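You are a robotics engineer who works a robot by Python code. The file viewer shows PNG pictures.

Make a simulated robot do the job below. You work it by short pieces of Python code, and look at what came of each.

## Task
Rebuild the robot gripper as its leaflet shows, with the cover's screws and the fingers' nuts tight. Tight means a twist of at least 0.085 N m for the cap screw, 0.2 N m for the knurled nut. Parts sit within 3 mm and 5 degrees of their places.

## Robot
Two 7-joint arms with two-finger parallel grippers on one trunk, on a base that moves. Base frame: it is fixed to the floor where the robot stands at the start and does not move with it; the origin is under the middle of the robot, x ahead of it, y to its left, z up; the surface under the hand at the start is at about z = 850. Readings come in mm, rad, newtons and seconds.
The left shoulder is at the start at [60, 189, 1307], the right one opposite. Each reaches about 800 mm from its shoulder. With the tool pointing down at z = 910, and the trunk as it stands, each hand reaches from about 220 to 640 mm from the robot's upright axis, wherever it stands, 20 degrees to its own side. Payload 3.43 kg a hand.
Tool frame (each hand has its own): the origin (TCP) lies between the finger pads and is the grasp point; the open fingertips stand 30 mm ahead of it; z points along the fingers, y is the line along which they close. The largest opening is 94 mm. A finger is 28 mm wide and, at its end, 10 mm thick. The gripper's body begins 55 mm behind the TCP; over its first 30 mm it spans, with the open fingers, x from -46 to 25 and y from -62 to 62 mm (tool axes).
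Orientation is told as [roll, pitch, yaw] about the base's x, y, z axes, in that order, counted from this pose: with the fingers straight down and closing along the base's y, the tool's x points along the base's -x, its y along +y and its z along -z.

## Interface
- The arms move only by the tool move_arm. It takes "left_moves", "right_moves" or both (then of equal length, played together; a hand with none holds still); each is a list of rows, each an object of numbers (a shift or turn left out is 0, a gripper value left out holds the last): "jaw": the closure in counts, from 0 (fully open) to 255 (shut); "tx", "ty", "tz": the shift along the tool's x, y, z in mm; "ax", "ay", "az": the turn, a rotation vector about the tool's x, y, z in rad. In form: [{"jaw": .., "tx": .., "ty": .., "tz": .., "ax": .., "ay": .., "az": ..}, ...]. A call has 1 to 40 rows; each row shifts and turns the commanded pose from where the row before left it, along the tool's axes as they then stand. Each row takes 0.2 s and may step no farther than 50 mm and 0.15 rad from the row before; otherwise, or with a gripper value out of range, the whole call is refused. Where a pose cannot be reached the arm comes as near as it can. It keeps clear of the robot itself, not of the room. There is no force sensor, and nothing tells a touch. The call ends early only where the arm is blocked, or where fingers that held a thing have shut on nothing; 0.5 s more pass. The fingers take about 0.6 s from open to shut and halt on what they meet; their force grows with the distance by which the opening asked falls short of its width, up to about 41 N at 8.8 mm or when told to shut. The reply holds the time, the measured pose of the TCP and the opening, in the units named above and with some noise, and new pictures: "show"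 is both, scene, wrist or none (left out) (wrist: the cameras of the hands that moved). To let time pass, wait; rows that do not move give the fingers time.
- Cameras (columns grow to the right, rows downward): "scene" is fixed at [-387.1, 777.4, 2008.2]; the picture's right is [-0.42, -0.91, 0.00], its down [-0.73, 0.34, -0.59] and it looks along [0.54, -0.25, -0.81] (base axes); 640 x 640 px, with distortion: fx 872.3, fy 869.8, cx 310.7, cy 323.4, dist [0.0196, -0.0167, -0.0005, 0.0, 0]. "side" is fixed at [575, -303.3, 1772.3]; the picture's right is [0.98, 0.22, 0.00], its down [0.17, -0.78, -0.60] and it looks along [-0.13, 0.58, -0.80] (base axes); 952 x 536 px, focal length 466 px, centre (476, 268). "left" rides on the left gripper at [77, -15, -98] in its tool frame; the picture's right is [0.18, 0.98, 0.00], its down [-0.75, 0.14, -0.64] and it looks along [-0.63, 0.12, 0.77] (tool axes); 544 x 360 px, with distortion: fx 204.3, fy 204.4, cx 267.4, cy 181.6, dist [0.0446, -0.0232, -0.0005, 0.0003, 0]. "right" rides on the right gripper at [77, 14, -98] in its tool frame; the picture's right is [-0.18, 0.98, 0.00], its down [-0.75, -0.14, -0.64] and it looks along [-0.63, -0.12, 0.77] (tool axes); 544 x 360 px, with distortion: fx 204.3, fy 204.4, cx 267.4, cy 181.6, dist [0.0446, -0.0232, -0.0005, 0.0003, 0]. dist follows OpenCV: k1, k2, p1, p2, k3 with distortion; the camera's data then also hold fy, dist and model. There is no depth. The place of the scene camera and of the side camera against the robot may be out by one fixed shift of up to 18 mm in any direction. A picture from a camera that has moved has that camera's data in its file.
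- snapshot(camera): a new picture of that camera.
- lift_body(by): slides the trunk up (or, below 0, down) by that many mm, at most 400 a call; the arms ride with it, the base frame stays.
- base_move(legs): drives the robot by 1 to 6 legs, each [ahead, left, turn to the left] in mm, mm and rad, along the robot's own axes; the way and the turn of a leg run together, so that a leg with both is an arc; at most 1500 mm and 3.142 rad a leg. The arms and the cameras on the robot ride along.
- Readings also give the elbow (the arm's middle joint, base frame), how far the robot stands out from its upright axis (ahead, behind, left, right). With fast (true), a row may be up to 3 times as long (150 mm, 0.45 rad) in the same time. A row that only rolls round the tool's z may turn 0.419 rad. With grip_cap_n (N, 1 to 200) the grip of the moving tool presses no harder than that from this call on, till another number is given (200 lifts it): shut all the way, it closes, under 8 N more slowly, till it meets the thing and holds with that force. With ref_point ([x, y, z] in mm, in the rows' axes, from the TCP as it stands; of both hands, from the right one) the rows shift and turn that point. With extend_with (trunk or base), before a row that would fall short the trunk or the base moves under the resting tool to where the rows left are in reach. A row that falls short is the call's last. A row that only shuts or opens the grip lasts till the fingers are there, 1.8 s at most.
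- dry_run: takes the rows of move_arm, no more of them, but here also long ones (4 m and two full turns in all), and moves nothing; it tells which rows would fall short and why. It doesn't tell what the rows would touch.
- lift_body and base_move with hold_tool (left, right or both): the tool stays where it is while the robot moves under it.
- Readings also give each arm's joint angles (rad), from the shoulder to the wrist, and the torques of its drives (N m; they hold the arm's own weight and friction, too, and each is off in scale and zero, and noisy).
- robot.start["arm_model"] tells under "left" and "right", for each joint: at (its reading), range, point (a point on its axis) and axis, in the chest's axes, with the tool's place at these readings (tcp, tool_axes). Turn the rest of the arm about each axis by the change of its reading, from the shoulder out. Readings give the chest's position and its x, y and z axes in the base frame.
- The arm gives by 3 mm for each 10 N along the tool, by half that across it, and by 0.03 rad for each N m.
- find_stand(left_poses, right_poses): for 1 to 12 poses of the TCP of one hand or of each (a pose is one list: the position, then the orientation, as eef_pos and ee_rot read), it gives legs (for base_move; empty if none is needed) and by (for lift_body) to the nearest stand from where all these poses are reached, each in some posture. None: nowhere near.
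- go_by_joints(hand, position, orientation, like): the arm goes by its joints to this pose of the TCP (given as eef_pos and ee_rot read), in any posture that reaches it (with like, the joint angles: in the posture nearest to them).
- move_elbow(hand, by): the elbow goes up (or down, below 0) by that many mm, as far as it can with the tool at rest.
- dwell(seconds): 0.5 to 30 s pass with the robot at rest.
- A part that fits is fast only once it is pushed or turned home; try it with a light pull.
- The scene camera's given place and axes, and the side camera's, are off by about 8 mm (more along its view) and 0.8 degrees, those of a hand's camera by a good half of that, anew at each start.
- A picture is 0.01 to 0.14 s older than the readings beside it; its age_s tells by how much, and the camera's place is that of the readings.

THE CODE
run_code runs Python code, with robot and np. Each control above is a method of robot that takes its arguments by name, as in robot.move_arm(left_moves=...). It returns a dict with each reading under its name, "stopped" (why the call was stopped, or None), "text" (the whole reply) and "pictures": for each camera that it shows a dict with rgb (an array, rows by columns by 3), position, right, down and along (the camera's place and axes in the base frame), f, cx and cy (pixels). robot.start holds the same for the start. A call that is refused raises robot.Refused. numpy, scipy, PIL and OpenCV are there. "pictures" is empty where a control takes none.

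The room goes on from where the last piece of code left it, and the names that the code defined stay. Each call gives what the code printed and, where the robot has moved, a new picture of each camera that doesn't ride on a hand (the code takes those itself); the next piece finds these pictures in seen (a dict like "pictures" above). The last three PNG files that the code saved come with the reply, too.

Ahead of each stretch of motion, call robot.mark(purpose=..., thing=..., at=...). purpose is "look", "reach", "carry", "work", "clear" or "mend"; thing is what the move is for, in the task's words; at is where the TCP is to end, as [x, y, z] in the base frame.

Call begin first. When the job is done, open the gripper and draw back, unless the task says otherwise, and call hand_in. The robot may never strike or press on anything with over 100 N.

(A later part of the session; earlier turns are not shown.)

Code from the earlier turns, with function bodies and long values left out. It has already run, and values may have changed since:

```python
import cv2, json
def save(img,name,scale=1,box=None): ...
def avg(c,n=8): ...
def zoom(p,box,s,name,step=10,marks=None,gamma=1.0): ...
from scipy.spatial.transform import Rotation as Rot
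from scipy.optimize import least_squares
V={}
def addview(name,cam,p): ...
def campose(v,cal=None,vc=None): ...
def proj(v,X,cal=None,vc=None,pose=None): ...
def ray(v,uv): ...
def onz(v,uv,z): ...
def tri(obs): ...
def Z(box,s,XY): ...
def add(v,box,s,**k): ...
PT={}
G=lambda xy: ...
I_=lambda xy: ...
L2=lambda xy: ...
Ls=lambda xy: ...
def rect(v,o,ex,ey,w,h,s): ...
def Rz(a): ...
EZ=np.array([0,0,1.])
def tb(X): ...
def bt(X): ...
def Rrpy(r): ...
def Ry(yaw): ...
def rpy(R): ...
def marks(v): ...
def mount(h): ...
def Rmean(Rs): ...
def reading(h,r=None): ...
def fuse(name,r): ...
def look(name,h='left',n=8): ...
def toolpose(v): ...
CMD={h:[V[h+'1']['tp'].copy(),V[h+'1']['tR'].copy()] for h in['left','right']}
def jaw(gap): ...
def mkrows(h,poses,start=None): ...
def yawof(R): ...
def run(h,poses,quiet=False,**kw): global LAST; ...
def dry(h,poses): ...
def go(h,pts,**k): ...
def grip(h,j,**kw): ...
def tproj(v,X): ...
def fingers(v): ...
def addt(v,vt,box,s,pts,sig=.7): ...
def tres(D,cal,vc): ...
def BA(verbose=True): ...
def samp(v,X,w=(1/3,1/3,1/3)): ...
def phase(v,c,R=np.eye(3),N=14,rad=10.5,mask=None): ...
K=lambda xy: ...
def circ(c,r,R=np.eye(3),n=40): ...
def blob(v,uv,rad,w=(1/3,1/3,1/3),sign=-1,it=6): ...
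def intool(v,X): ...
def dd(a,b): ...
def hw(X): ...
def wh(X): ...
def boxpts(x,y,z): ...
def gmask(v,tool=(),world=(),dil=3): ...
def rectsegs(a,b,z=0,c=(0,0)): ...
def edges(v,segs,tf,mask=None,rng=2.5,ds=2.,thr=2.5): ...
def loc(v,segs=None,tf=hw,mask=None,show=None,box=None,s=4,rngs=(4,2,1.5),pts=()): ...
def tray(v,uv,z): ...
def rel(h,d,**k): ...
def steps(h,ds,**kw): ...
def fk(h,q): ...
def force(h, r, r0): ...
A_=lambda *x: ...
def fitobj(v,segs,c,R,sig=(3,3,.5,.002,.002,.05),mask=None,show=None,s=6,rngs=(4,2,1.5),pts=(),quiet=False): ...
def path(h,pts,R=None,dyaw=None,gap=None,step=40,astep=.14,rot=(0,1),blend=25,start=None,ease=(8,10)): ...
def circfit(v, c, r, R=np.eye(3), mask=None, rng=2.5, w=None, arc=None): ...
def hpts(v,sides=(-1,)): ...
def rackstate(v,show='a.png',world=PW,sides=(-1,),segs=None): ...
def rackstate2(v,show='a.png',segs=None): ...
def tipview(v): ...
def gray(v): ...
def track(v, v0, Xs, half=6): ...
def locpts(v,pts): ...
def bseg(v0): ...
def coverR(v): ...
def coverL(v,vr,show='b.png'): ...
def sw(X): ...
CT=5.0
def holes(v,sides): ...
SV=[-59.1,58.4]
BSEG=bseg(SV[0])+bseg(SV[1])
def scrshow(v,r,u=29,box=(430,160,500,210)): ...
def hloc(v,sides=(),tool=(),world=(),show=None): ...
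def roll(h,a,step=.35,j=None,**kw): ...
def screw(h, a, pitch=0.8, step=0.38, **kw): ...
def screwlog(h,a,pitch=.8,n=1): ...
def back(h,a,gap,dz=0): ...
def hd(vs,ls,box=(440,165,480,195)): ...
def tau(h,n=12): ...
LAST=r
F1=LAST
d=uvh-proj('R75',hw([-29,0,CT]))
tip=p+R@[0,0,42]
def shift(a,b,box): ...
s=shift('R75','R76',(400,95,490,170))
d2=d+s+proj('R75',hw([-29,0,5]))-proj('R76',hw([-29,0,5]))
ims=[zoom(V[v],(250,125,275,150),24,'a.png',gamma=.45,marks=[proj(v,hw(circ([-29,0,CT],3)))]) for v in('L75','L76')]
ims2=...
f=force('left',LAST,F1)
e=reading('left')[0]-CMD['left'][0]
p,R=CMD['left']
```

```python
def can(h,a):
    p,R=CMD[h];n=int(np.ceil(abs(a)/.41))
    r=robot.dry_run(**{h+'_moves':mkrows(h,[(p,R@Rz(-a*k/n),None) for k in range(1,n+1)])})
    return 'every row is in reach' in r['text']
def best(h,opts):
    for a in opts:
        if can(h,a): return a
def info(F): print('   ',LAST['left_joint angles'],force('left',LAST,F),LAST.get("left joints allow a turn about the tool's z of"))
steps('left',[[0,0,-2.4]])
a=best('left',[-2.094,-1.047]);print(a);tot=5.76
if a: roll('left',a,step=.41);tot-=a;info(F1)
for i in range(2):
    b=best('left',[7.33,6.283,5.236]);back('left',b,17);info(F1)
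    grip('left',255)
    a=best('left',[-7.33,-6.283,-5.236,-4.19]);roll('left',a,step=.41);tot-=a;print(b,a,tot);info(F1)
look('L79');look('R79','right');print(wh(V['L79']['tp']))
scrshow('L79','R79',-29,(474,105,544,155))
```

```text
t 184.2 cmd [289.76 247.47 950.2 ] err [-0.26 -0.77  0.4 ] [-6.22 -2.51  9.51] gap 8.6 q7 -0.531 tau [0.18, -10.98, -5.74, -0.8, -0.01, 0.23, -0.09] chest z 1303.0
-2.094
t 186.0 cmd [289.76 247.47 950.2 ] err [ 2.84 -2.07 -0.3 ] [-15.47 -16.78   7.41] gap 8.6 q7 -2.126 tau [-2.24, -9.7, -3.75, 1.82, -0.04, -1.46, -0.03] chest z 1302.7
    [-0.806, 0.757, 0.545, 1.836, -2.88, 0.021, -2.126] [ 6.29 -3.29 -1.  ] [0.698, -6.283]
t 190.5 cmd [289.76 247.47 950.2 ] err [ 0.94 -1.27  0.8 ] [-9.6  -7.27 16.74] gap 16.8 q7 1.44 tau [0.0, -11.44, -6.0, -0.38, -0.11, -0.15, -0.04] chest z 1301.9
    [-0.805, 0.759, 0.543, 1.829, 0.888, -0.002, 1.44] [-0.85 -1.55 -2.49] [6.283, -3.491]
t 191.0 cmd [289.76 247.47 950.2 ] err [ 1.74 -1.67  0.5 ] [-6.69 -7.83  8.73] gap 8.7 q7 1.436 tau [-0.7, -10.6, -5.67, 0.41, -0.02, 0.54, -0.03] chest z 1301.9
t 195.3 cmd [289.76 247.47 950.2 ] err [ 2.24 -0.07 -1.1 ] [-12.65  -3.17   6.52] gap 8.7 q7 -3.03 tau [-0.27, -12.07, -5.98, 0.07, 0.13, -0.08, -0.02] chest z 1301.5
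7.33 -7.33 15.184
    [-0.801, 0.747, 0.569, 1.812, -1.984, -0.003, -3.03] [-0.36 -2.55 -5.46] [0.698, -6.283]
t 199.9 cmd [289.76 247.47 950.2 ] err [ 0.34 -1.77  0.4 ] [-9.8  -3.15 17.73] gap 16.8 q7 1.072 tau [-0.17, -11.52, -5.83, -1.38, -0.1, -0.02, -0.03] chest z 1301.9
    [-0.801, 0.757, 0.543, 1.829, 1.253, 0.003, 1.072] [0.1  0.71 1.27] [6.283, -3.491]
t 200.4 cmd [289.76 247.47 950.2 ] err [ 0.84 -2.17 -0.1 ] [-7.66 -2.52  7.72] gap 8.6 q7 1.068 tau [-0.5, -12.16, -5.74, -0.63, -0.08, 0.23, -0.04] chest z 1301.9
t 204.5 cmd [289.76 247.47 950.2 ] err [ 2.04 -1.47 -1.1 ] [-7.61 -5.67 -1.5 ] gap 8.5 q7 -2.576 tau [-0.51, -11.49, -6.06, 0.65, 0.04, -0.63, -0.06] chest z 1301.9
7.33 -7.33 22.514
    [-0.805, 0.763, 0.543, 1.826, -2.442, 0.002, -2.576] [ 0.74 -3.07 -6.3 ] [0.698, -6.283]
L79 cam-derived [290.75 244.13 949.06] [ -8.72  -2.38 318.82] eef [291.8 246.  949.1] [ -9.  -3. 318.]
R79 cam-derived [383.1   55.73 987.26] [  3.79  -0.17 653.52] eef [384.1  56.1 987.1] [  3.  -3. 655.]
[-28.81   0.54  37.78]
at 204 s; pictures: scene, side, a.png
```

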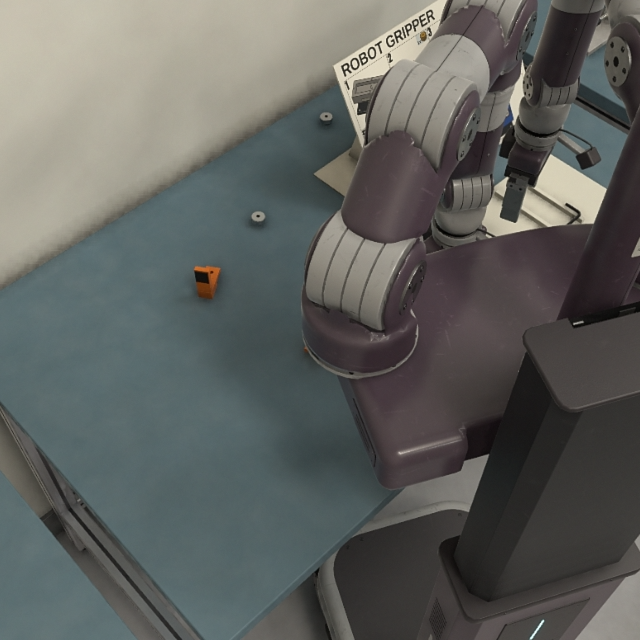

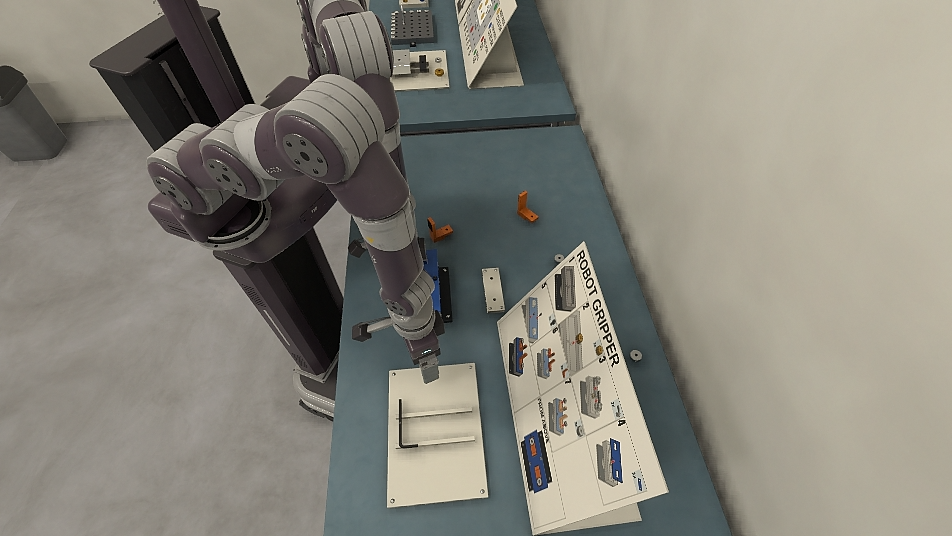

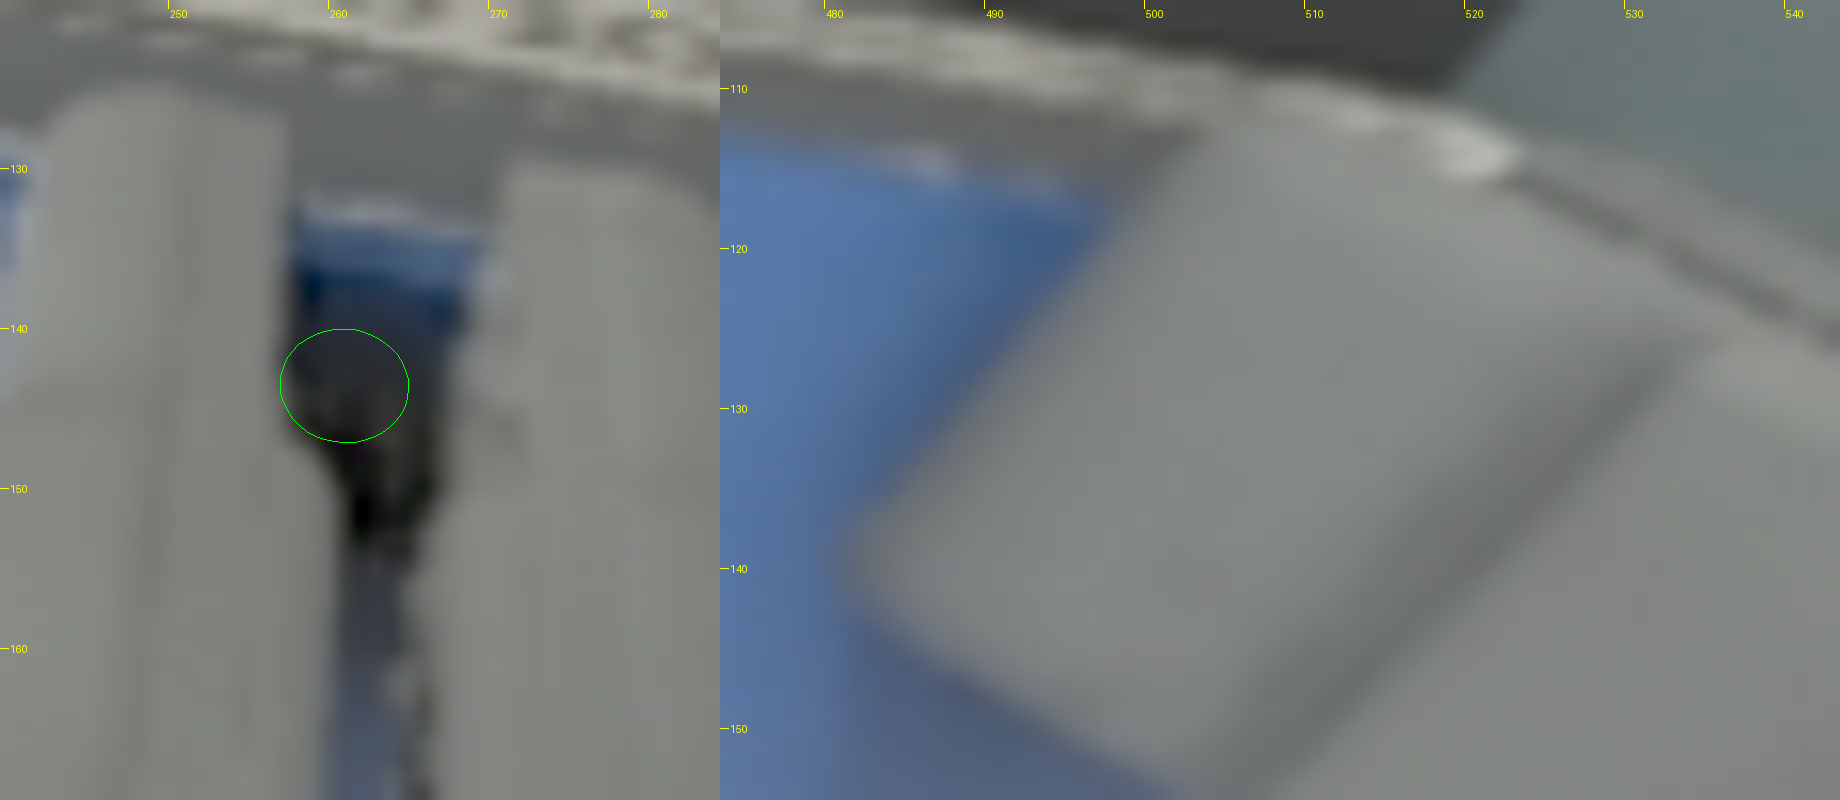

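```python
back('left',7.33,17);info(F1)
look('L80');look('R80','right');print(wh(V['L80']['tp']))
p,R=CMD['left'];run('left',[(p-EZ*.3,R,255),(p-EZ*.3,R,255)])
for a in (4.4,.94,.94):
    roll('left',-a,step=.41);tot+=a;info(F1)
print(tot)
for z in (10,12,14): print(z,proj('L80',hw([-29,0,z])),proj('R80',hw([-29,0,z]))+d)
scrshow('L80','R80',-29,(474,105,544,155))
```

```text
t 209.1 cmd [289.76 247.47 950.2 ] err [ 1.24 -1.77 -0.8 ] [-8.23 -5.5  16.73] gap 16.7 q7 1.112 tau [-0.26, -12.14, -6.14, -0.9, -0.12, -0.08, -0.03] chest z 1301.9
    [-0.805, 0.757, 0.55, 1.822, 1.216, 0.0, 1.112] [-0.01 -0.48 -2.5 ] [6.283, -3.491]
L80 cam-derived [290.58 245.57 950.48] [  -7.49    6.66 1382.85] eef [291.  245.7 949.4] [  -7.    7. 1383.]
R80 cam-derived [382.64  56.   987.38] [  3.27  -0.35 653.54] eef [383.7  56.4 987.3] [  3.  -3. 655.]
[-29.09   1.24  38.64]
t 209.8 cmd [289.76 247.47 949.9 ] err [ 1.54 -2.27 -0.2 ] [-8.65 -7.42  7.74] gap 8.5 q7 1.108 tau [-0.72, -11.39, -5.43, -0.35, -0.02, 0.64, -0.04] chest z 1301.9
t 212.4 cmd [289.76 247.47 949.9 ] err [ 0.74 -2.57 -0.9 ] [-7.84 -1.87  4.7 ] gap 8.5 q7 -2.114 tau [0.24, -10.44, -5.23, -0.18, 0.06, 0.33, -0.02] chest z 1302.4
    [-0.803, 0.613, 0.808, 1.641, 0.028, 0.07, -2.114] [-1.74 -2.34 -0.06] [3.665, -6.283]
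t 213.5 cmd [289.76 247.47 949.9 ] err [ 0.54 -2.27 -0.8 ] [-6.7  -7.49  4.52] gap 8.4 q7 -3.002 tau [-0.18, -10.27, -5.06, 0.45, -0.04, 0.48, -0.04] chest z 1302.1
    [-0.806, 0.567, 0.883, 1.588, -0.021, 0.091, -3.002] [-0.4  -2.82 -0.88] [0.0, -6.283]
t 215.3 cmd [289.76 247.47 949.9 ] err [ 0.94 -2.27 -0.7 ] [-6.87 -3.71  4.53] gap 8.4 q7 -3.03 tau [0.23, -11.2, -5.52, -0.08, -0.06, -0.04, 0.03] chest z 1302.5
    [-0.803, 0.764, 0.541, 1.826, -0.935, 0.0, -3.03] [ 0.24 -1.35 -1.05] [1.745, -6.283]
28.794000000000004
10 [260.73 145.82] [510.25 129.3 ]
12 [260.66 147.22] [512.24 130.37]
14 [260.58 148.66] [514.26 131.46]
at 215 s; pictures: scene, side, a.png
```

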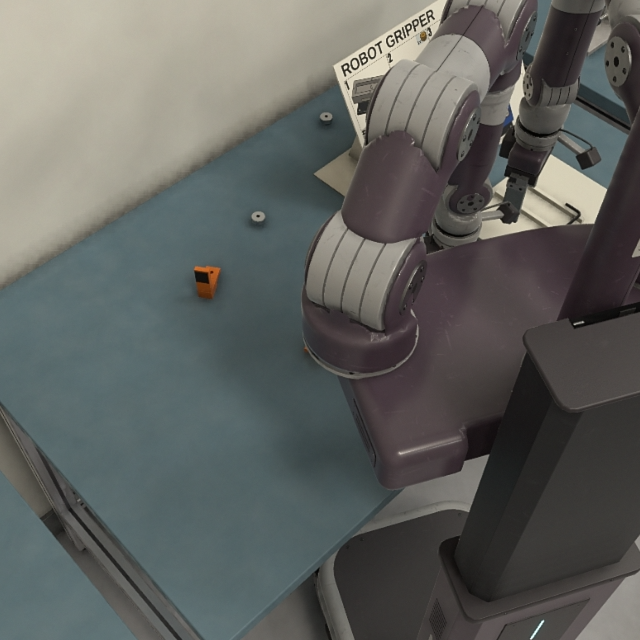

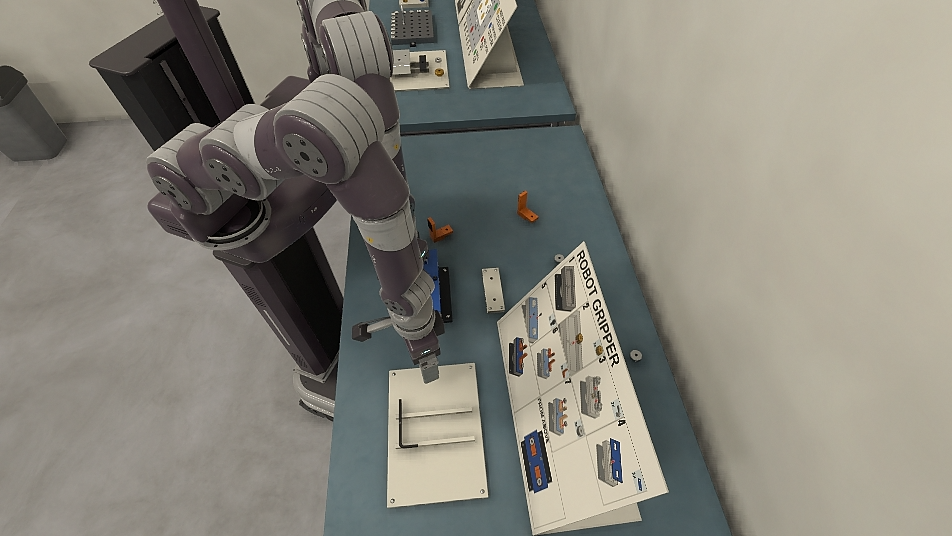

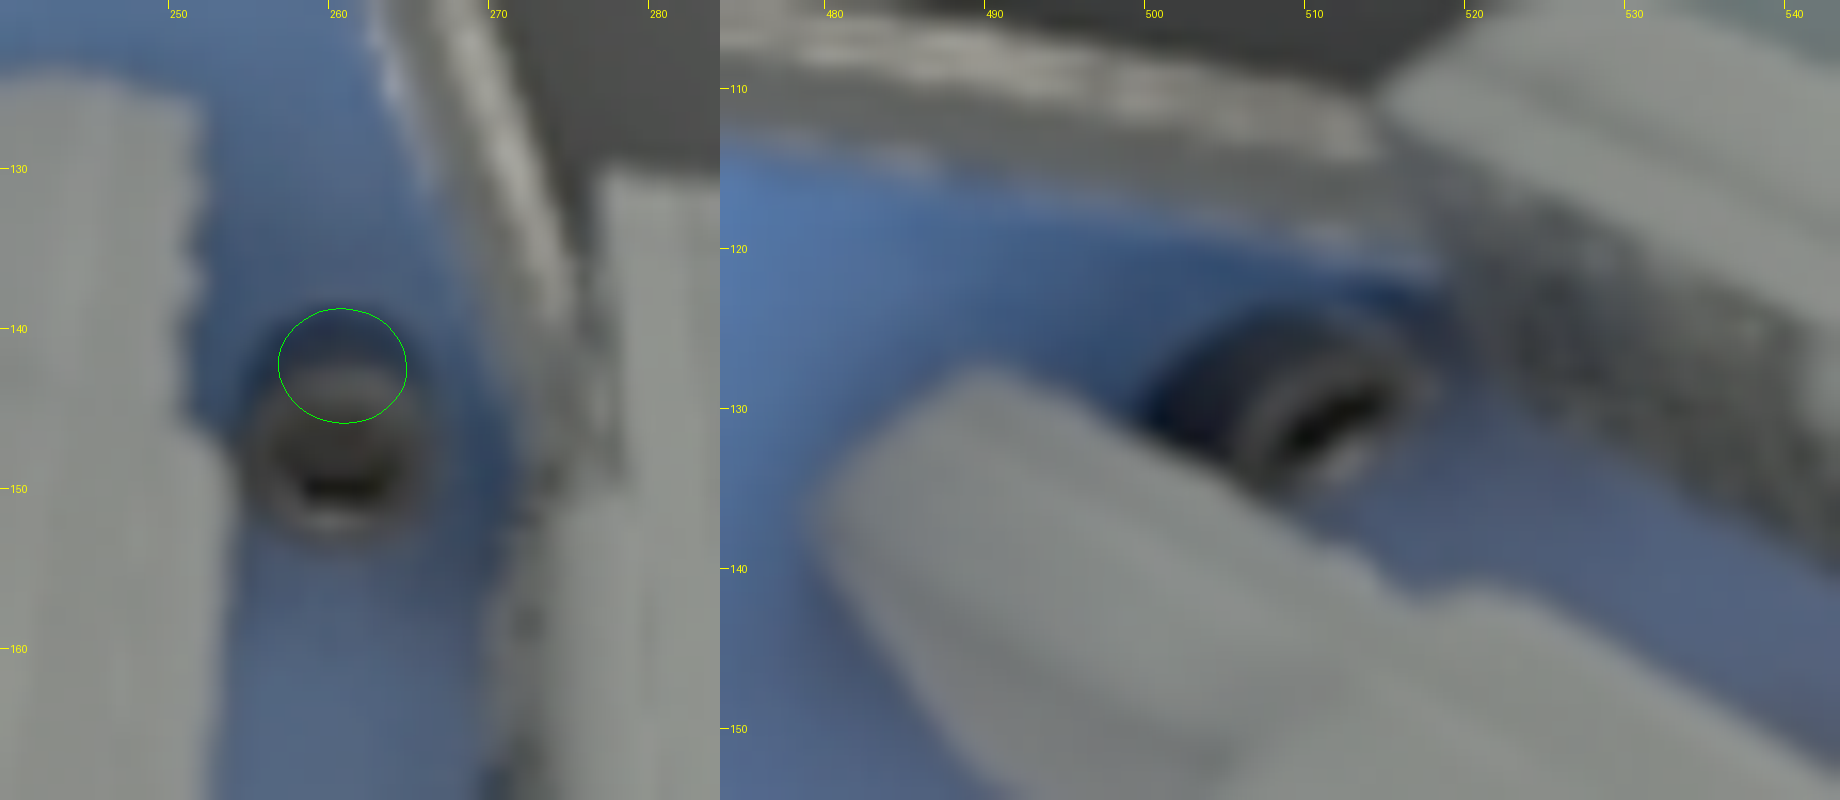

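```python
back('left',6.283,17);info(F1)
look('L81');look('R81','right');print(wh(V['L81']['tp']))
grip('left',255)
def piece(a,F):
    roll('left',-a,step=.41 if a>1 else .3,quiet=True)
    t=LAST['left_joint torques'];print('a',a,'t5',t[4],'t7',t[6],'gap',LAST['left_finger_gap'],force('left',LAST,F),'lag %.1f'%(((LAST['left_ee_rot'][2]-yawof(CMD['left'][1])+np.pi)%(2*np.pi)-np.pi)*1000),LAST['left_joint angles'][4:])
    return LAST['left_finger_gap']
g0=LAST['left_finger_gap'];ns=0
for a in (2.4,.6,.6,.6,.6,.45):
    g=piece(a,F1);tot+=a
    ns+=abs(g-g0)>.15;g0=g
    if ns>=3: break
print(tot,ns)
a=[zoom(V[v],(495,118,525,143),18,'a.png',gamma=.6) for v in('R80','R81')];save(np.hstack(a),'a.png')
```

```text
t 219.4 cmd [289.76 247.47 949.9 ] err [0.14 0.03 0.3 ] [-6.45 -6.88 13.72] gap 17.3 q7 0.438 tau [-0.64, -11.56, -5.93, -0.66, -0.05, -0.1, 0.07] chest z 1302.2
    [-0.805, 0.761, 0.538, 1.833, 1.89, -0.002, 0.438] [ 0.5  -0.53 -1.44] [6.283, -3.491]
L81 cam-derived [290.44 245.35 950.82] [  -5.26    5.27 1383.46] eef [289.9 247.5 950.2] [  -8.    5. 1383.]
R81 cam-derived [381.4   55.84 986.87] [  2.71  -1.45 652.39] eef [383.6  56.5 987.4] [  3.  -3. 655.]
[-29.43   2.18  39.21]
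t 219.9 cmd [289.76 247.47 949.9 ] err [ 1.74 -1.67  0.7 ] [-10.98  -3.93   9.73] gap 8.5 q7 0.435 tau [-0.5, -11.14, -5.59, 0.03, -0.15, 0.3, -0.11] chest z 1302.1
a 2.4 t5 -0.08 t7 -0.03 gap 8.1 [-0.8  -4.38 -5.02] lag -4.3 [0.606, 0.009, -0.698]
a 0.6 t5 -0.11 t7 -0.03 gap 8.1 [-1.07 -4.6  -4.31] lag 3.7 [0.3, 0.014, -0.984]
a 0.6 t5 -0.08 t7 -0.07 gap 8.3 [-0.29 -3.64 -2.61] lag 1.7 [0.019, 0.024, -1.302]
a 0.6 t5 -0.04 t7 -0.01 gap 8.7 [ 0.28 -3.51 -2.68] lag -1.3 [-0.03, 0.045, -1.855]
32.99400000000001 3
at 224 s; pictures: scene, side, a.png
```

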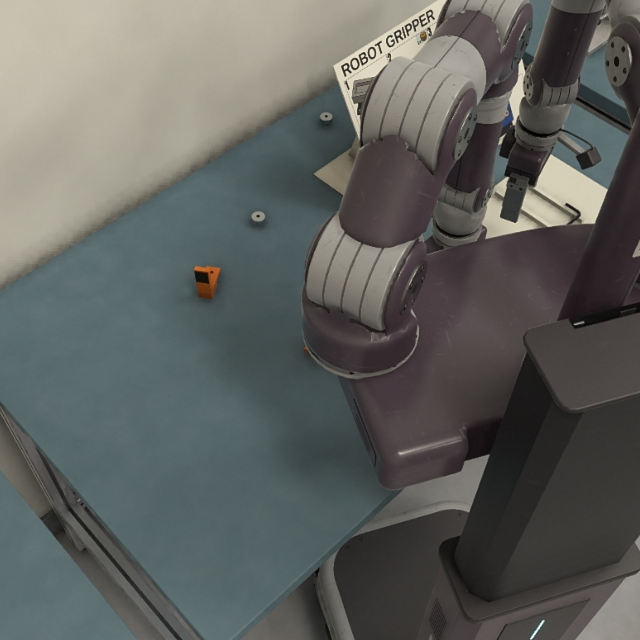

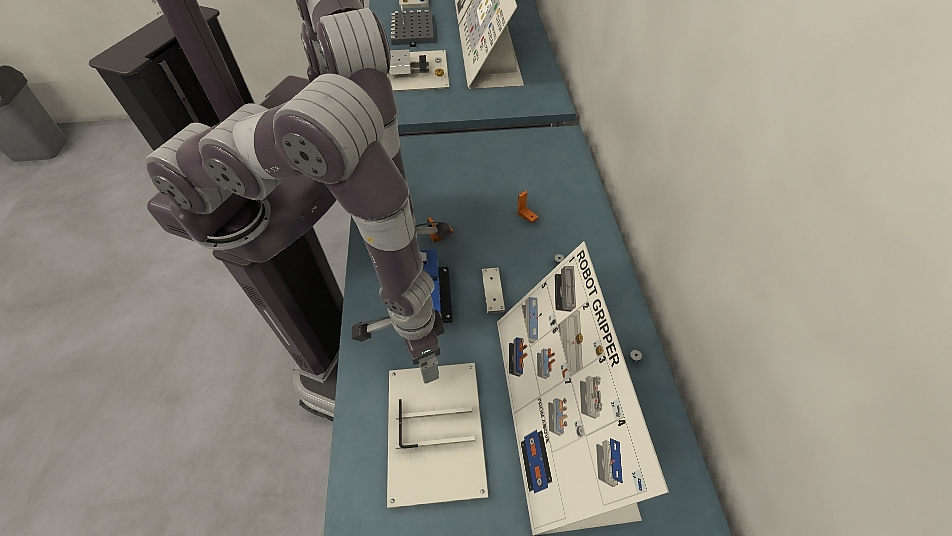

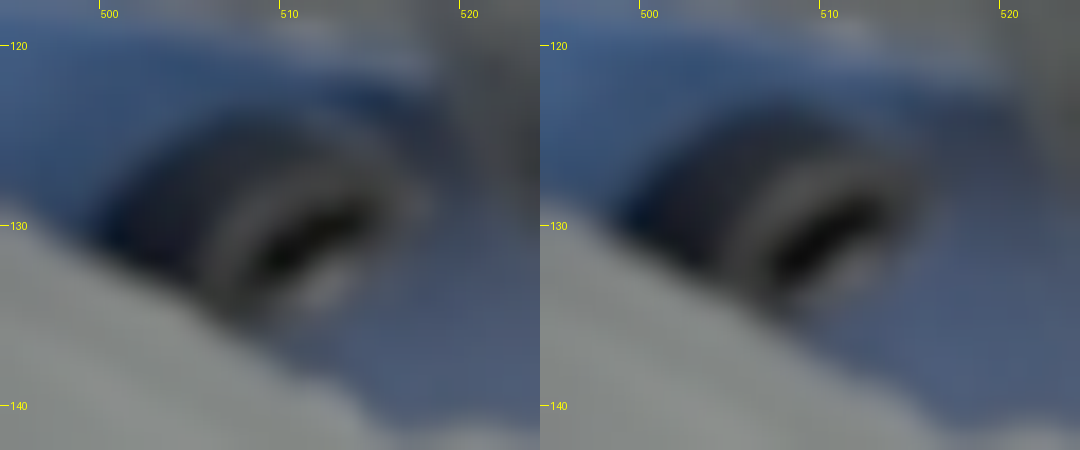

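```python
steps('left',[[0,-.6,-.4,-.14]],quiet=True)
for i in range(4): piece(.22,F1)
look('L82');look('R82','right');print(wh(V['L82']['tp']))
```

```text
a 0.22 t5 -0.19 t7 0.01 gap 8.0 [-0.94  0.77  2.26] lag 11.5 [-0.024, 0.056, -2.206]
a 0.22 t5 -0.35 t7 0.06 gap 8.4 [-2.   -1.2  -0.22] lag 6.5 [-0.026, 0.059, -2.431]
a 0.22 t5 -0.12 t7 -0.15 gap 8.7 [-1.32 -1.62 -3.59] lag 10.5 [-0.002, 0.07, -2.674]
a 0.22 t5 -0.21 t7 -0.02 gap 8.8 [-0.27 -1.97 -2.04] lag 12.5 [0.021, 0.065, -2.913]
L82 cam-derived [289.07 244.67 950.45] [   3.53    6.54 2444.5 ] eef [291.  247.4 950.8] [   5.    7. 2445.]
R82 cam-derived [381.67  55.58 986.77] [  3.1   -1.45 652.57] eef [383.9  56.2 987.2] [  3.  -1. 653.]
[-29.68   1.85  39.32]
at 227 s; pictures: scene, side
```

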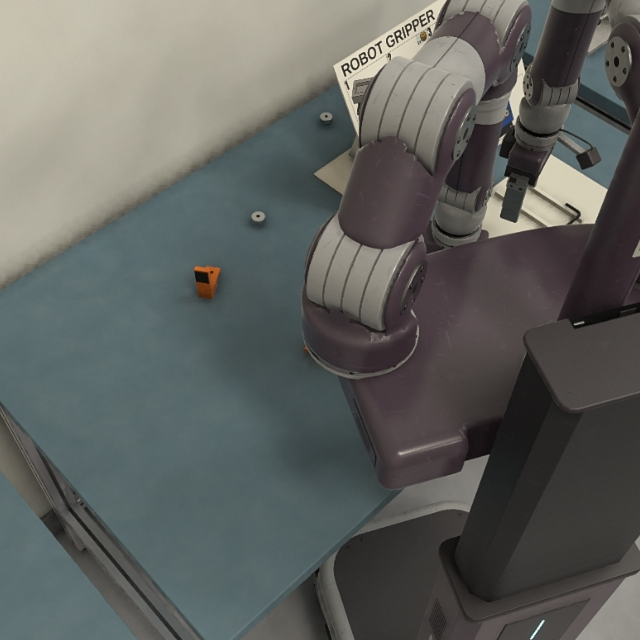

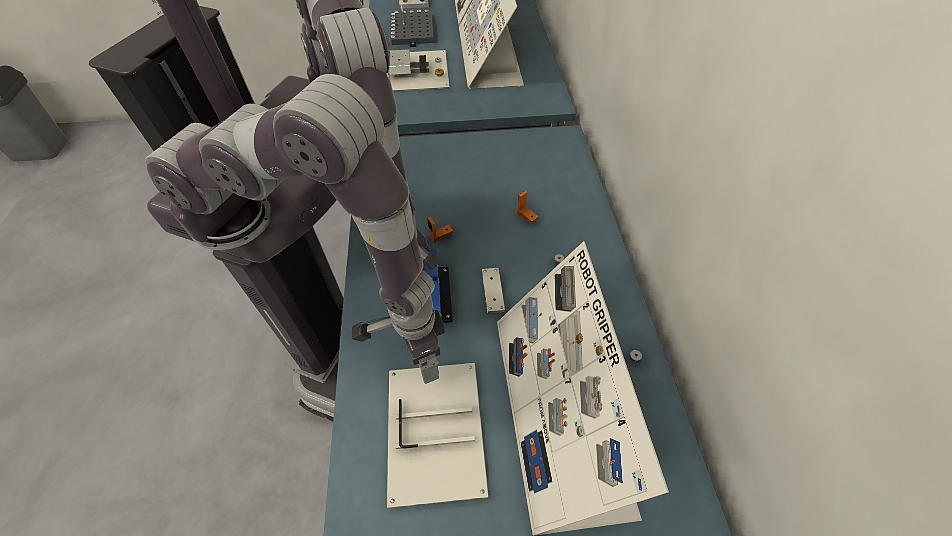

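```python
look('S82','side')
c=np.array([300,436,880.])
good=[]
for v in V:
    try:
        u=proj(v,c);H,Wd=V[v]['rgb'].shape[:2]
        o,dv=ray(v,u)
        if 25<u[0]<Wd-25 and 25<u[1]<H-25 and (c-o)@dv>0 and np.linalg.norm(np.cross(c-o,dv))<3:
            im=V[v]['rgb'][int(u[1])-25:int(u[1])+25,int(u[0])-25:int(u[0])+25].astype(int)
            n=((im[...,0]-im[...,2])>50).sum()
            if n>150: good.append((v,n,int(np.linalg.norm(c-o))))
    except Exception as e: pass
print(good)
```

```text
[('scene0', np.int64(734), 1346), ('side0', np.int64(271), 1180), ('left0', np.int64(656), 401), ('D2', np.int64(249), 1180), ('L5', np.int64(1388), 285), ('L6', np.int64(1481), 269), ('L7', np.int64(1531), 263), ('L8', np.int64(1514), 259), ('L9', np.int64(1312), 287), ('D14', np.int64(250), 1180), ('L33', np.int64(341), 346), ('L38', np.int64(350), 346), ('L39', np.int64(345), 346), ('L40', np.int64(351), 346), ('L41', np.int64(350), 346), ('L42', np.int64(350), 346), ('L43', np.int64(346), 346), ('D43', np.int64(158), 1180), ('L44', np.int64(347), 346), ('D48', np.int64(236), 1180), ('L54', np.int64(1638), 263), ('L56', np.int64(900), 288), ('L57', np.int64(898), 287), ('L59', np.int64(871), 286), ('L61', np.int64(909), 285), ('L63', np.int64(1205), 265), ('L67', np.int64(858), 286), ('L69', np.int64(896), 286), ('L70', np.int64(924), 292), ('L72', np.int64(1196), 260), ('L78', np.int64(831), 295), ('L79', np.int64(896), 292), ('L82', np.int64(1044), 293), ('S82', np.int64(209), 1180)]
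at 227 s; pictures: none, as the robot has not moved
```

```python
def crops(vs,c,half=45,s=6.5,marks=None,cols=3,gamma=.8):
    ims=[]
    for v in vs:
        u=proj(v,c).round().astype(int);b=(u[0]-half,u[1]-half,u[0]+half,u[1]+half)
        ims.append(np.array(zoom(V[v],b,s,'a.png',gamma=gamma,marks=marks(v) if marks else None)))
    while len(ims)%cols: ims.append(ims[0]*0)
    save(np.vstack([np.hstack(ims[i:i+cols]) for i in range(0,len(ims),cols)]),'a.png')
crops(['L5','L8','L54','L72','left0','scene0'],c,marks=lambda v:[proj(v,PT['f1'])])
```

```text
at 227 s; pictures: a.png
```

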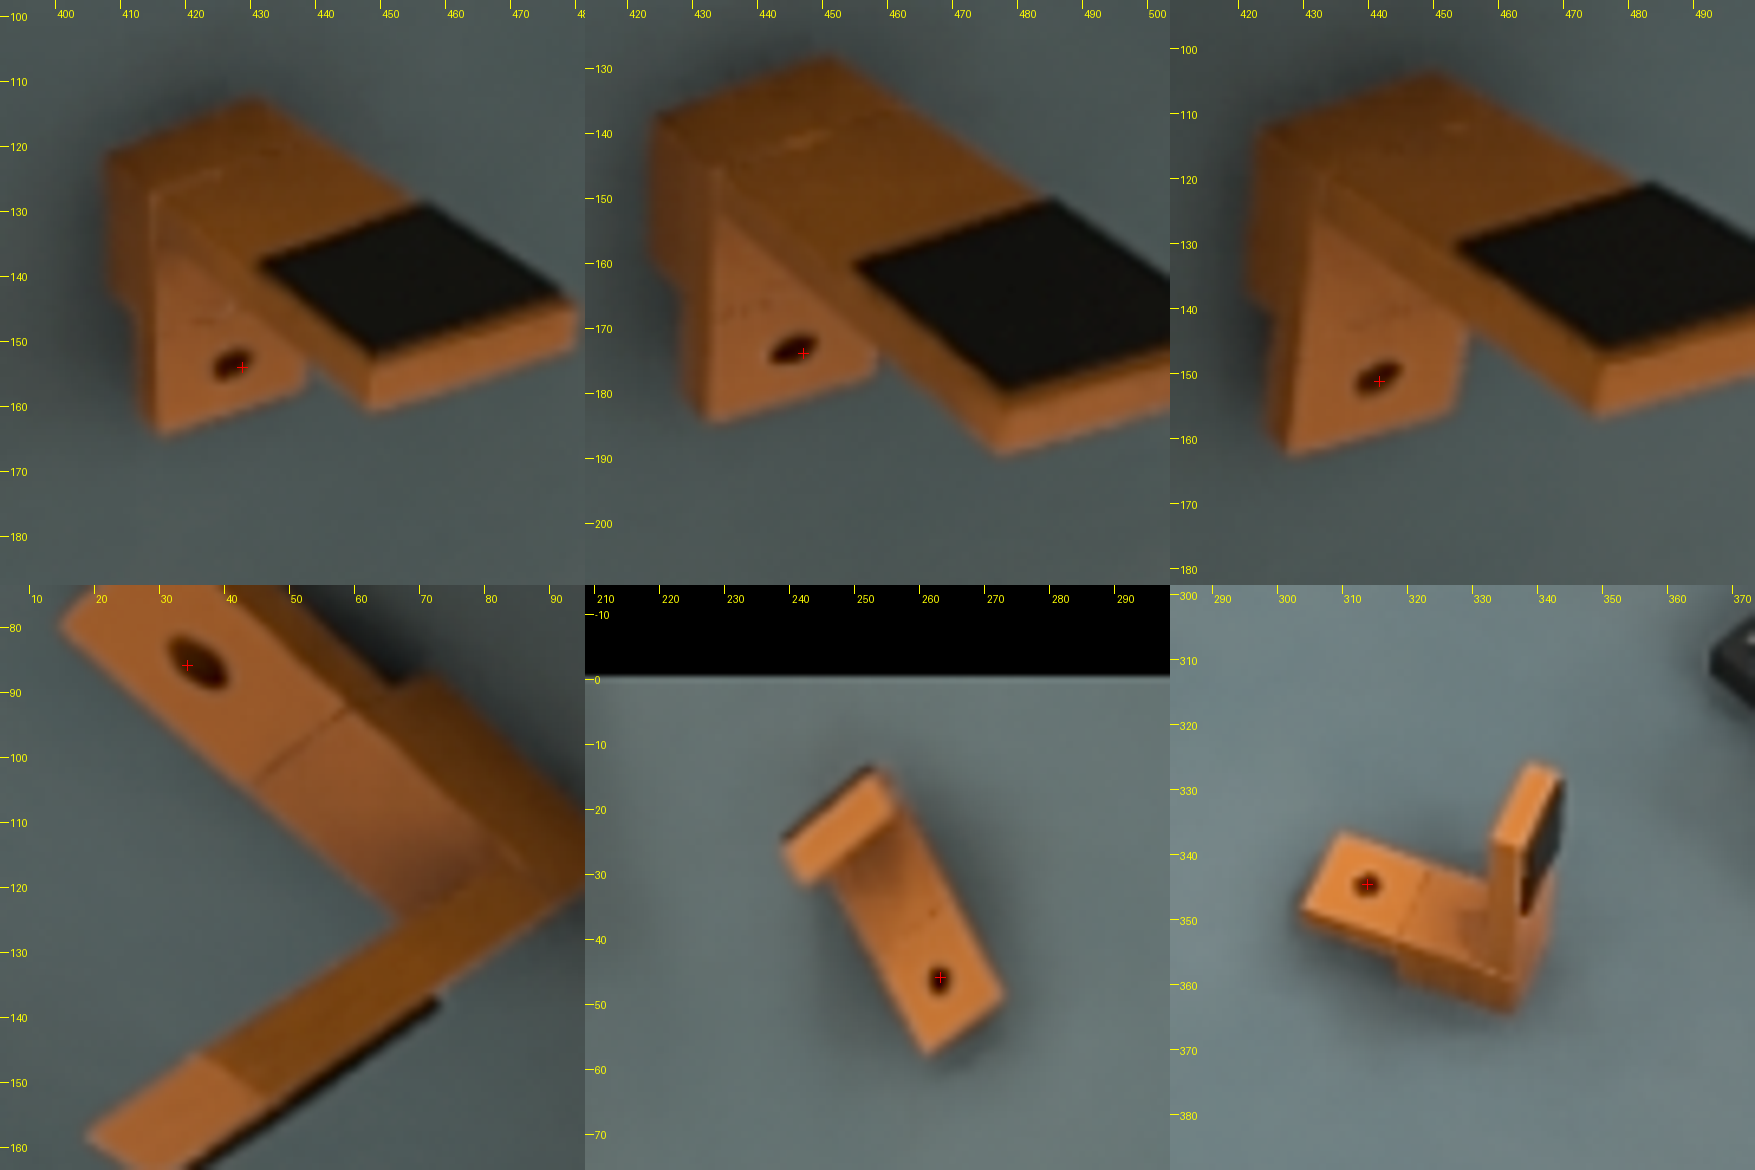

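```python
top=onz('scene0',[338.3,332.2],919);print(top)
dv=top-PT['f1'];ang=np.arctan2(dv[1],dv[0]);print(ang,np.linalg.norm(dv[:2]))
FD=dict(a=12,s=14,b=36,c=44,w=12,t=6,T=14,H=54)
def fpt(D,name,sg):
    a,s,b,c,w,t,T,H=[D[k] for k in 'a s b c w t T H'.split()]
    return np.array({'hole':(0,0,0),'tail':(-a,sg*w,0),'tailb':(-a,sg*w,-t),'fb':(c,sg*w,-T),'sb':(s,sg*w,-T),'tb':(b,sg*w,H),'tf':(c,sg*w,H),'st':(s,sg*w,0),'root':(b,sg*w,0)}[name],float)
def px(v,X,Y,col,row):
    u=proj(v,c).round().astype(int);return np.array([u[0]-45+(X-585*col)/6.5-.5,u[1]-45+(Y-585*row)/6.5-.5])
obs=[('L5','hole',px('L5',233,364,0,0)),('L5','tail',px('L5',160,437,0,0)),('L5','tail',px('L5',308,385,0,0)),('L5','fb',px('L5',103,153,0,0)),('L5','fb',px('L5',255,95,0,0)),('L5','tb',px('L5',369,413,0,0)),
('L54','hole',px('L54',1378,378,2,0)),('L54','tail',px('L54',1287,459,2,0)),('L54','tail',px('L54',1456,409,2,0)),('L54','fb',px('L54',1259,126,2,0)),('L54','fb',px('L54',1436,68,2,0)),('L54','tb',px('L54',1592,421,2,0)),('L54','sb',px('L54',1244,292,2,0)),
('L72','hole',px('L72',198,662,0,1)),('L72','tail',px('L72',56,626,0,1)),('L72','tb',px('L72',83,1137,0,1)),('L72','st',px('L72',250,787,0,1)),('L72','st',px('L72',350,707,0,1)),('L72','root',px('L72',399,920,0,1)),('L72','sb',px('L72',426,671,0,1)),('L72','tb',px('L72',200,1052,0,1)),
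('left0','hole',px('left0',939,980,1,1)),('left0','tail',px('left0',926,1056,1,1)),('left0','tail',px('left0',1005,997,1,1)),('left0','tb',px('left0',803,887,1,1)),('left0','tb',px('left0',896,813,1,1)),
('scene0','hole',px('scene0',1367,885,2,1)),('scene0','tail',px('scene0',1299,907,2,1)),('scene0','tail',px('scene0',1342,830,2,1)),('scene0','tb',px('scene0',1530,761,2,1)),('scene0','tb',px('scene0',1490,836,2,1)),('scene0','fb',px('scene0',1514,1016,2,1)),('scene0','sb',px('scene0',1397,978,2,1))]
keys=list(FD)
def res(x):
    D=dict(zip(keys,x[4:]));out=[]
    for v,n,u in obs:
        e=[proj(v,x[:3]+Rz(x[3])@fpt(D,n,sg))-u for sg in(-1,1)];out+=list(min(e,key=np.linalg.norm))
    return np.r_[out,(x[4:]-np.array(list(FD.values())))*.05]
s=least_squares(res,np.r_[PT['f1'],ang,list(FD.values())],loss='soft_l1',f_scale=.5);print(s.x[:4],dict(zip(keys,s.x[4:].round(1))));print(res(s.x)[:2*len(obs)].reshape(-1,2).round(1).tolist())
F1P=(s.x[:3].copy(),s.x[3])
```

```text
[289.71 426.33 919.  ]
-2.388832520645419 39.20722001275748
[318.58 452.86 864.04  -2.4 ] {'a': np.float64(11.9), 's': np.float64(12.8), 'b': np.float64(35.1), 'c': np.float64(43.4), 'w': np.float64(12.0), 't': np.float64(6.0), 'T': np.float64(15.0), 'H': np.float64(53.9)}
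[[0.4, -0.0], [0.5, -0.2], [0.2, 0.5], [0.8, 0.1], [1.6, -0.3], [0.6, 0.3], [-1.0, -0.0], [-0.8, -0.4], [-1.7, 0.3], [-0.6, 0.4], [-0.3, -0.0], [-1.4, -0.2], [-0.4, 0.2], [-0.2, -0.1], [-0.3, -0.4], [-0.3, -0.6], [-0.8, 0.5], [-0.1, 0.0], [1.0, 0.8], [0.3, 0.2], [-0.9, -0.1], [-0.0, -0.3], [-0.1, -0.6], [-0.5, -0.3], [-0.2, -0.3], [-0.5, -0.6], [0.2, 0.2], [0.7, 0.3], [-0.1, 0.6], [-0.3, 0.2], [0.1, 0.6], [0.4, 0.0], [0.2, -0.3]]
at 227 s; pictures: none, as the robot has not moved
```

```python
FD=dict(a=12,s=12.6,b=35.2,c=43.2,w=12,t=6,T=14,H=54)
print(BSEG,SV)
g1=F1P[0]+Rz(F1P[1])@[39.7,0,54];print(g1)
robot.mark(purpose="reach",thing="finger",at=[float(g1[0]),float(g1[1]),924.])
p,R=CMD['left'];y=F1P[1]+np.pi/2
ps=[(p,R,jaw(28))]+path('left',[p+EZ*45,[g1[0],g1[1],995],[g1[0],g1[1],960]],R=Ry(y),dyaw=(y-yawof(R))%(2*np.pi),rot=(.04,.95),step=25)
print(len(ps));dry('left',ps)
run('left',ps)
look('L83');print(LAST['left_joint angles'])
def fsegs(D,sg):
    a,s,b,c,w,t,T,H=[D[k] for k in 'a s b c w t T H'.split()];A=np.array
    return [(A([-a,-w,0.]),A([-a,w,0.])),(A([-a,-sg*w,0.]),A([b-14,-sg*w,0.])),(A([-a,sg*w,-t]),A([s,sg*w,-t])),(A([s,sg*w,-T]),A([c,sg*w,-T])),(A([-a,sg*w,0.]),A([b,sg*w,0.]))]
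def fwire(v,o,R,D=None):
    D=D or FD;a,s,b,c,w,t,T,H=[D[k] for k in 'a s b c w t T H'.split()]
    prof=[(-a,0),(b,0),(b,H),(c,H),(c,-T),(s,-T),(s,-t),(-a,-t),(-a,0)];out=[]
    for sg in(-1,1): out.append(proj(v,o+np.array([(x,sg*w,z) for x,z in prof])@R.T))
    for x,z in prof[:4]: out.append(proj(v,o+np.array([(x,-w,z),(x,w,z)])@R.T))
    return out+[proj(v,o+circ([0,0,0],3)@R.T)]
zoom(V['L83'],(210,70,350,180),9,'a.png',gamma=.8,marks=fwire('L83',F1P[0],Rz(F1P[1])))
```

```text
[(array([-11.7, -71. ,  13.7]), array([-11.7, -47.2,  13.7])), (array([-11.7, -47.2,  13.7]), array([ 11.7, -47.2,  13.7])), (array([ 11.7, -47.2,  13.7]), array([ 11.7, -71. ,  13.7])), (array([ 11.7, -71. ,  13.7]), array([-11.7, -71. ,  13.7])), (array([-11.7,  46.5,  13.7]), array([-11.7,  70.3,  13.7])), (array([-11.7,  70.3,  13.7]), array([11.7, 70.3, 13.7])), (array([11.7, 70.3, 13.7]), array([11.7, 46.5, 13.7])), (array([11.7, 46.5, 13.7]), array([-11.7,  46.5,  13.7]))] [-59.1, 58.4]
[289.41 425.93 918.04]
26
every row is in reach
t 233.2 cmd [289.41 425.93 960.  ] err [-1.81 -1.93 -2.1 ] [-10.62  -0.34  10.38] gap 27.8 q7 -1.241 tau [0.01, -5.84, -5.7, -0.59, 0.07, -0.03, 0.0] chest z 1302.1
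L83 cam-derived [288.64 422.54 956.73] [  -6.29   -8.01 -813.91] eef [287.6 424.  957.9] [  -7.   -8. -815.]
[-0.248, -0.028, 1.566, 1.588, 0.815, 0.012, -1.241]
at 233 s; pictures: scene, side, a.png
```

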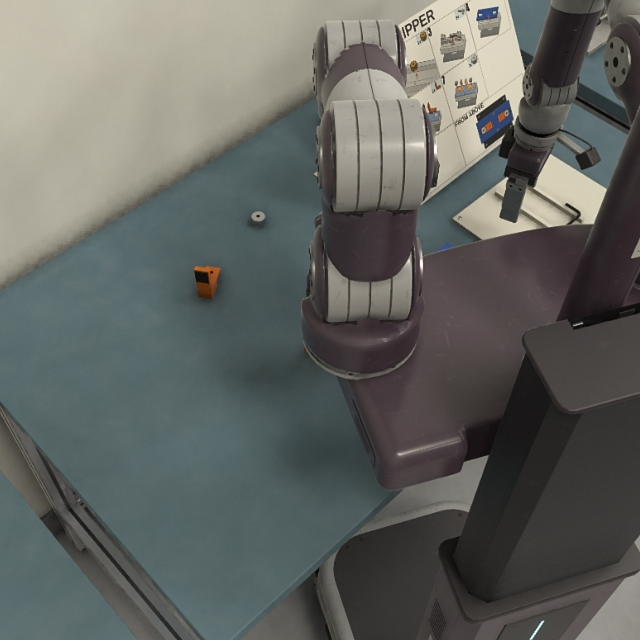

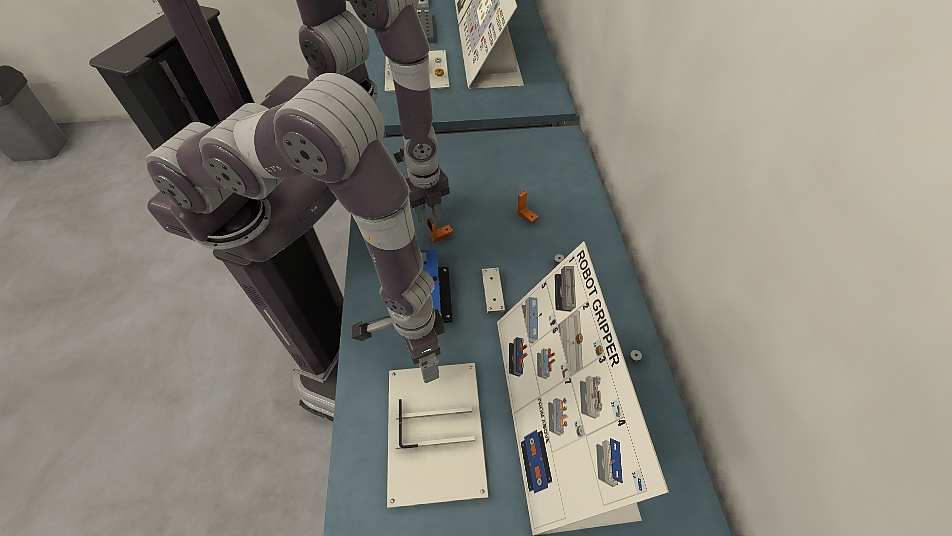

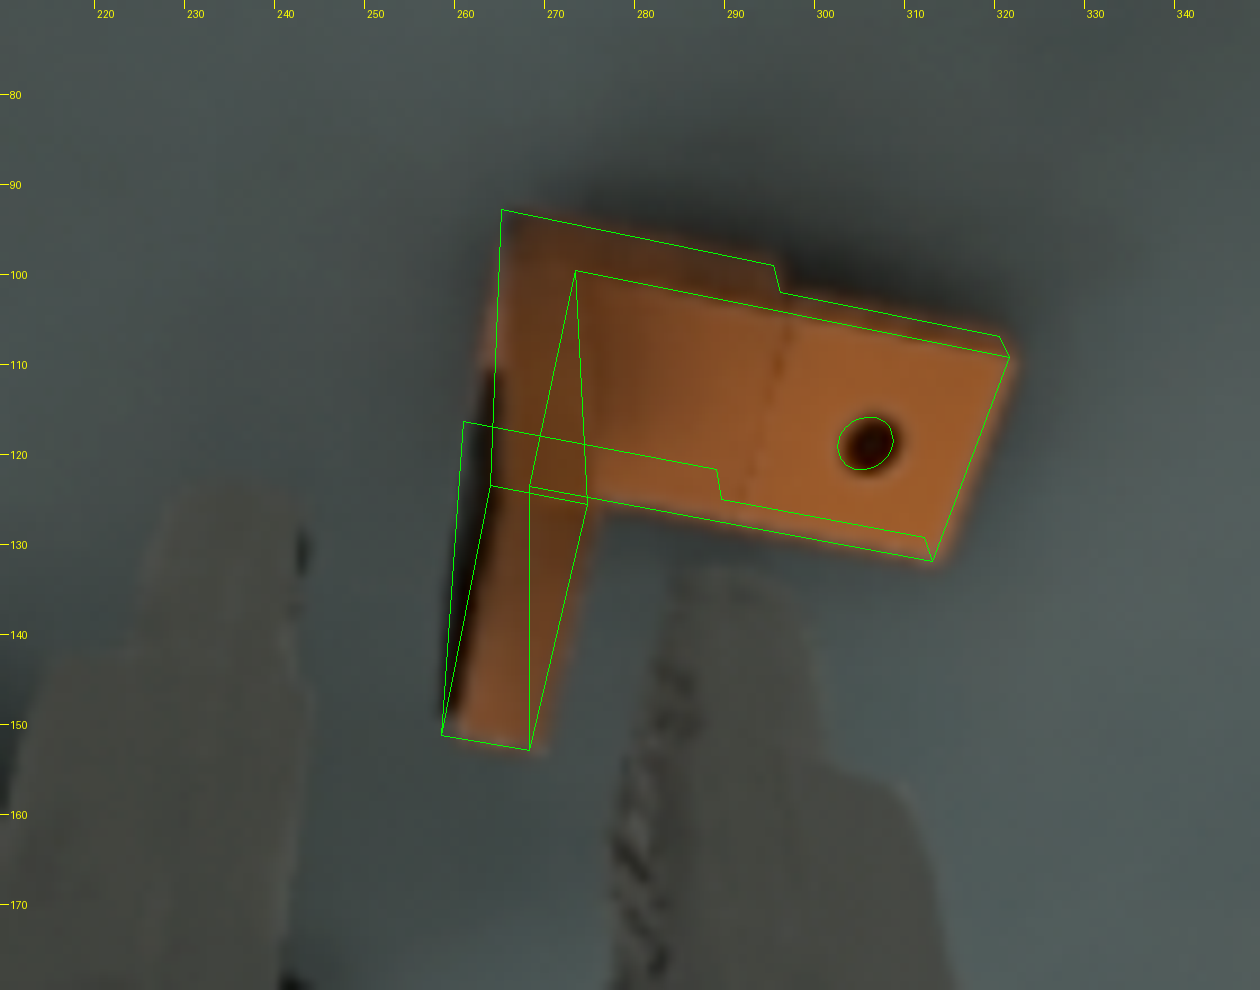

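```python
FD=dict(a=12,s=12.5,b=35,c=43,w=12,t=6,T=14,H=54)
def ffit(v,o,R,sg,sig=(3,3,.3,.001,.001,.05),quiet=False):
    uv=circfit(v,o,3,R,w=(1,0,0))[0]
    S=fsegs(FD,sg)[:4]
    return fitobj(v,S,o,R,sig=sig,mask=gmask(v,dil=1),pts=[(np.zeros(3),uv)],rngs=(2.5,1.5,1.5),quiet=quiet)
Rf=Rz(F1P[1]);sg=int(np.sign((campose('L83',None,None)[0]-F1P[0])@Rf[:,1]));print(sg)
o,Rf=ffit('L83',F1P[0]+[.8,.3,0],Rf,sg)
g=o+Rf@[39.4,0,54];p,R=toolpose('L83');print(intool('L83',g),g-p)
dy=(np.arctan2(Rf[1,0],Rf[0,0])+np.pi/2)-yawof(R);print(dy)
pc,Rc=CMD['left']
tg=pc+np.r_[(g-p)[:2],0];tg[2]=pc[2]+(g[2]+7-p[2])
Rt=Rot.from_rotvec([.006,0,0]).as_matrix()@Rz(dy*.7)@Rc
go('left',[tg+EZ*22,tg],R=Rt,step=15,rot=(0,.4))
look('L84');o2,R2=ffit('L84',o,Rf,sg);print(intool('L84',o2+R2@[39.4,0,40]),np.arctan2(R2[1,0],R2[0,0])+np.pi/2-yawof(toolpose('L84')[1]))
zoom(V['L84'],(210,70,350,200),8,'a.png',gamma=.8,marks=fwire('L84',o2,R2))
```

```text
-1
L83 obj d [-0.27  0.39  0.15] [  0.05   0.04 -14.27] | seg res 0:0.05(18) 1:0.05(25) 2:-0.26(2) 3:-0.12(23)
[ 2.05  4.19 39.09] [  1.66   3.96 -39.13]
-0.025225044754815018
t 234.5 cmd [291.08 429.89 927.87] err [-0.58 -1.69 -1.37] [-8.16 -0.63 11.07] gap 27.8 q7 -1.248 tau [0.05, -6.84, -5.14, -0.41, 0.05, -0.06, -0.01] chest z 1302.1
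L84 cam-derived [291.09 426.4  925.78] [   1.31   -2.03 -830.83] eef [290.5 428.2 926.5] [  -1.   -2. -832.]
L84 obj d [-0.96 -0.05  0.1 ] [-0.01 -0.01  3.92] | seg res 0:0.00(18) 1:0.25(5) 2:-0.16(18) 3:0.01(23)
[ 1.13 -1.54 21.85] -0.004346511812757914
at 234 s; pictures: scene, side, a.png
```

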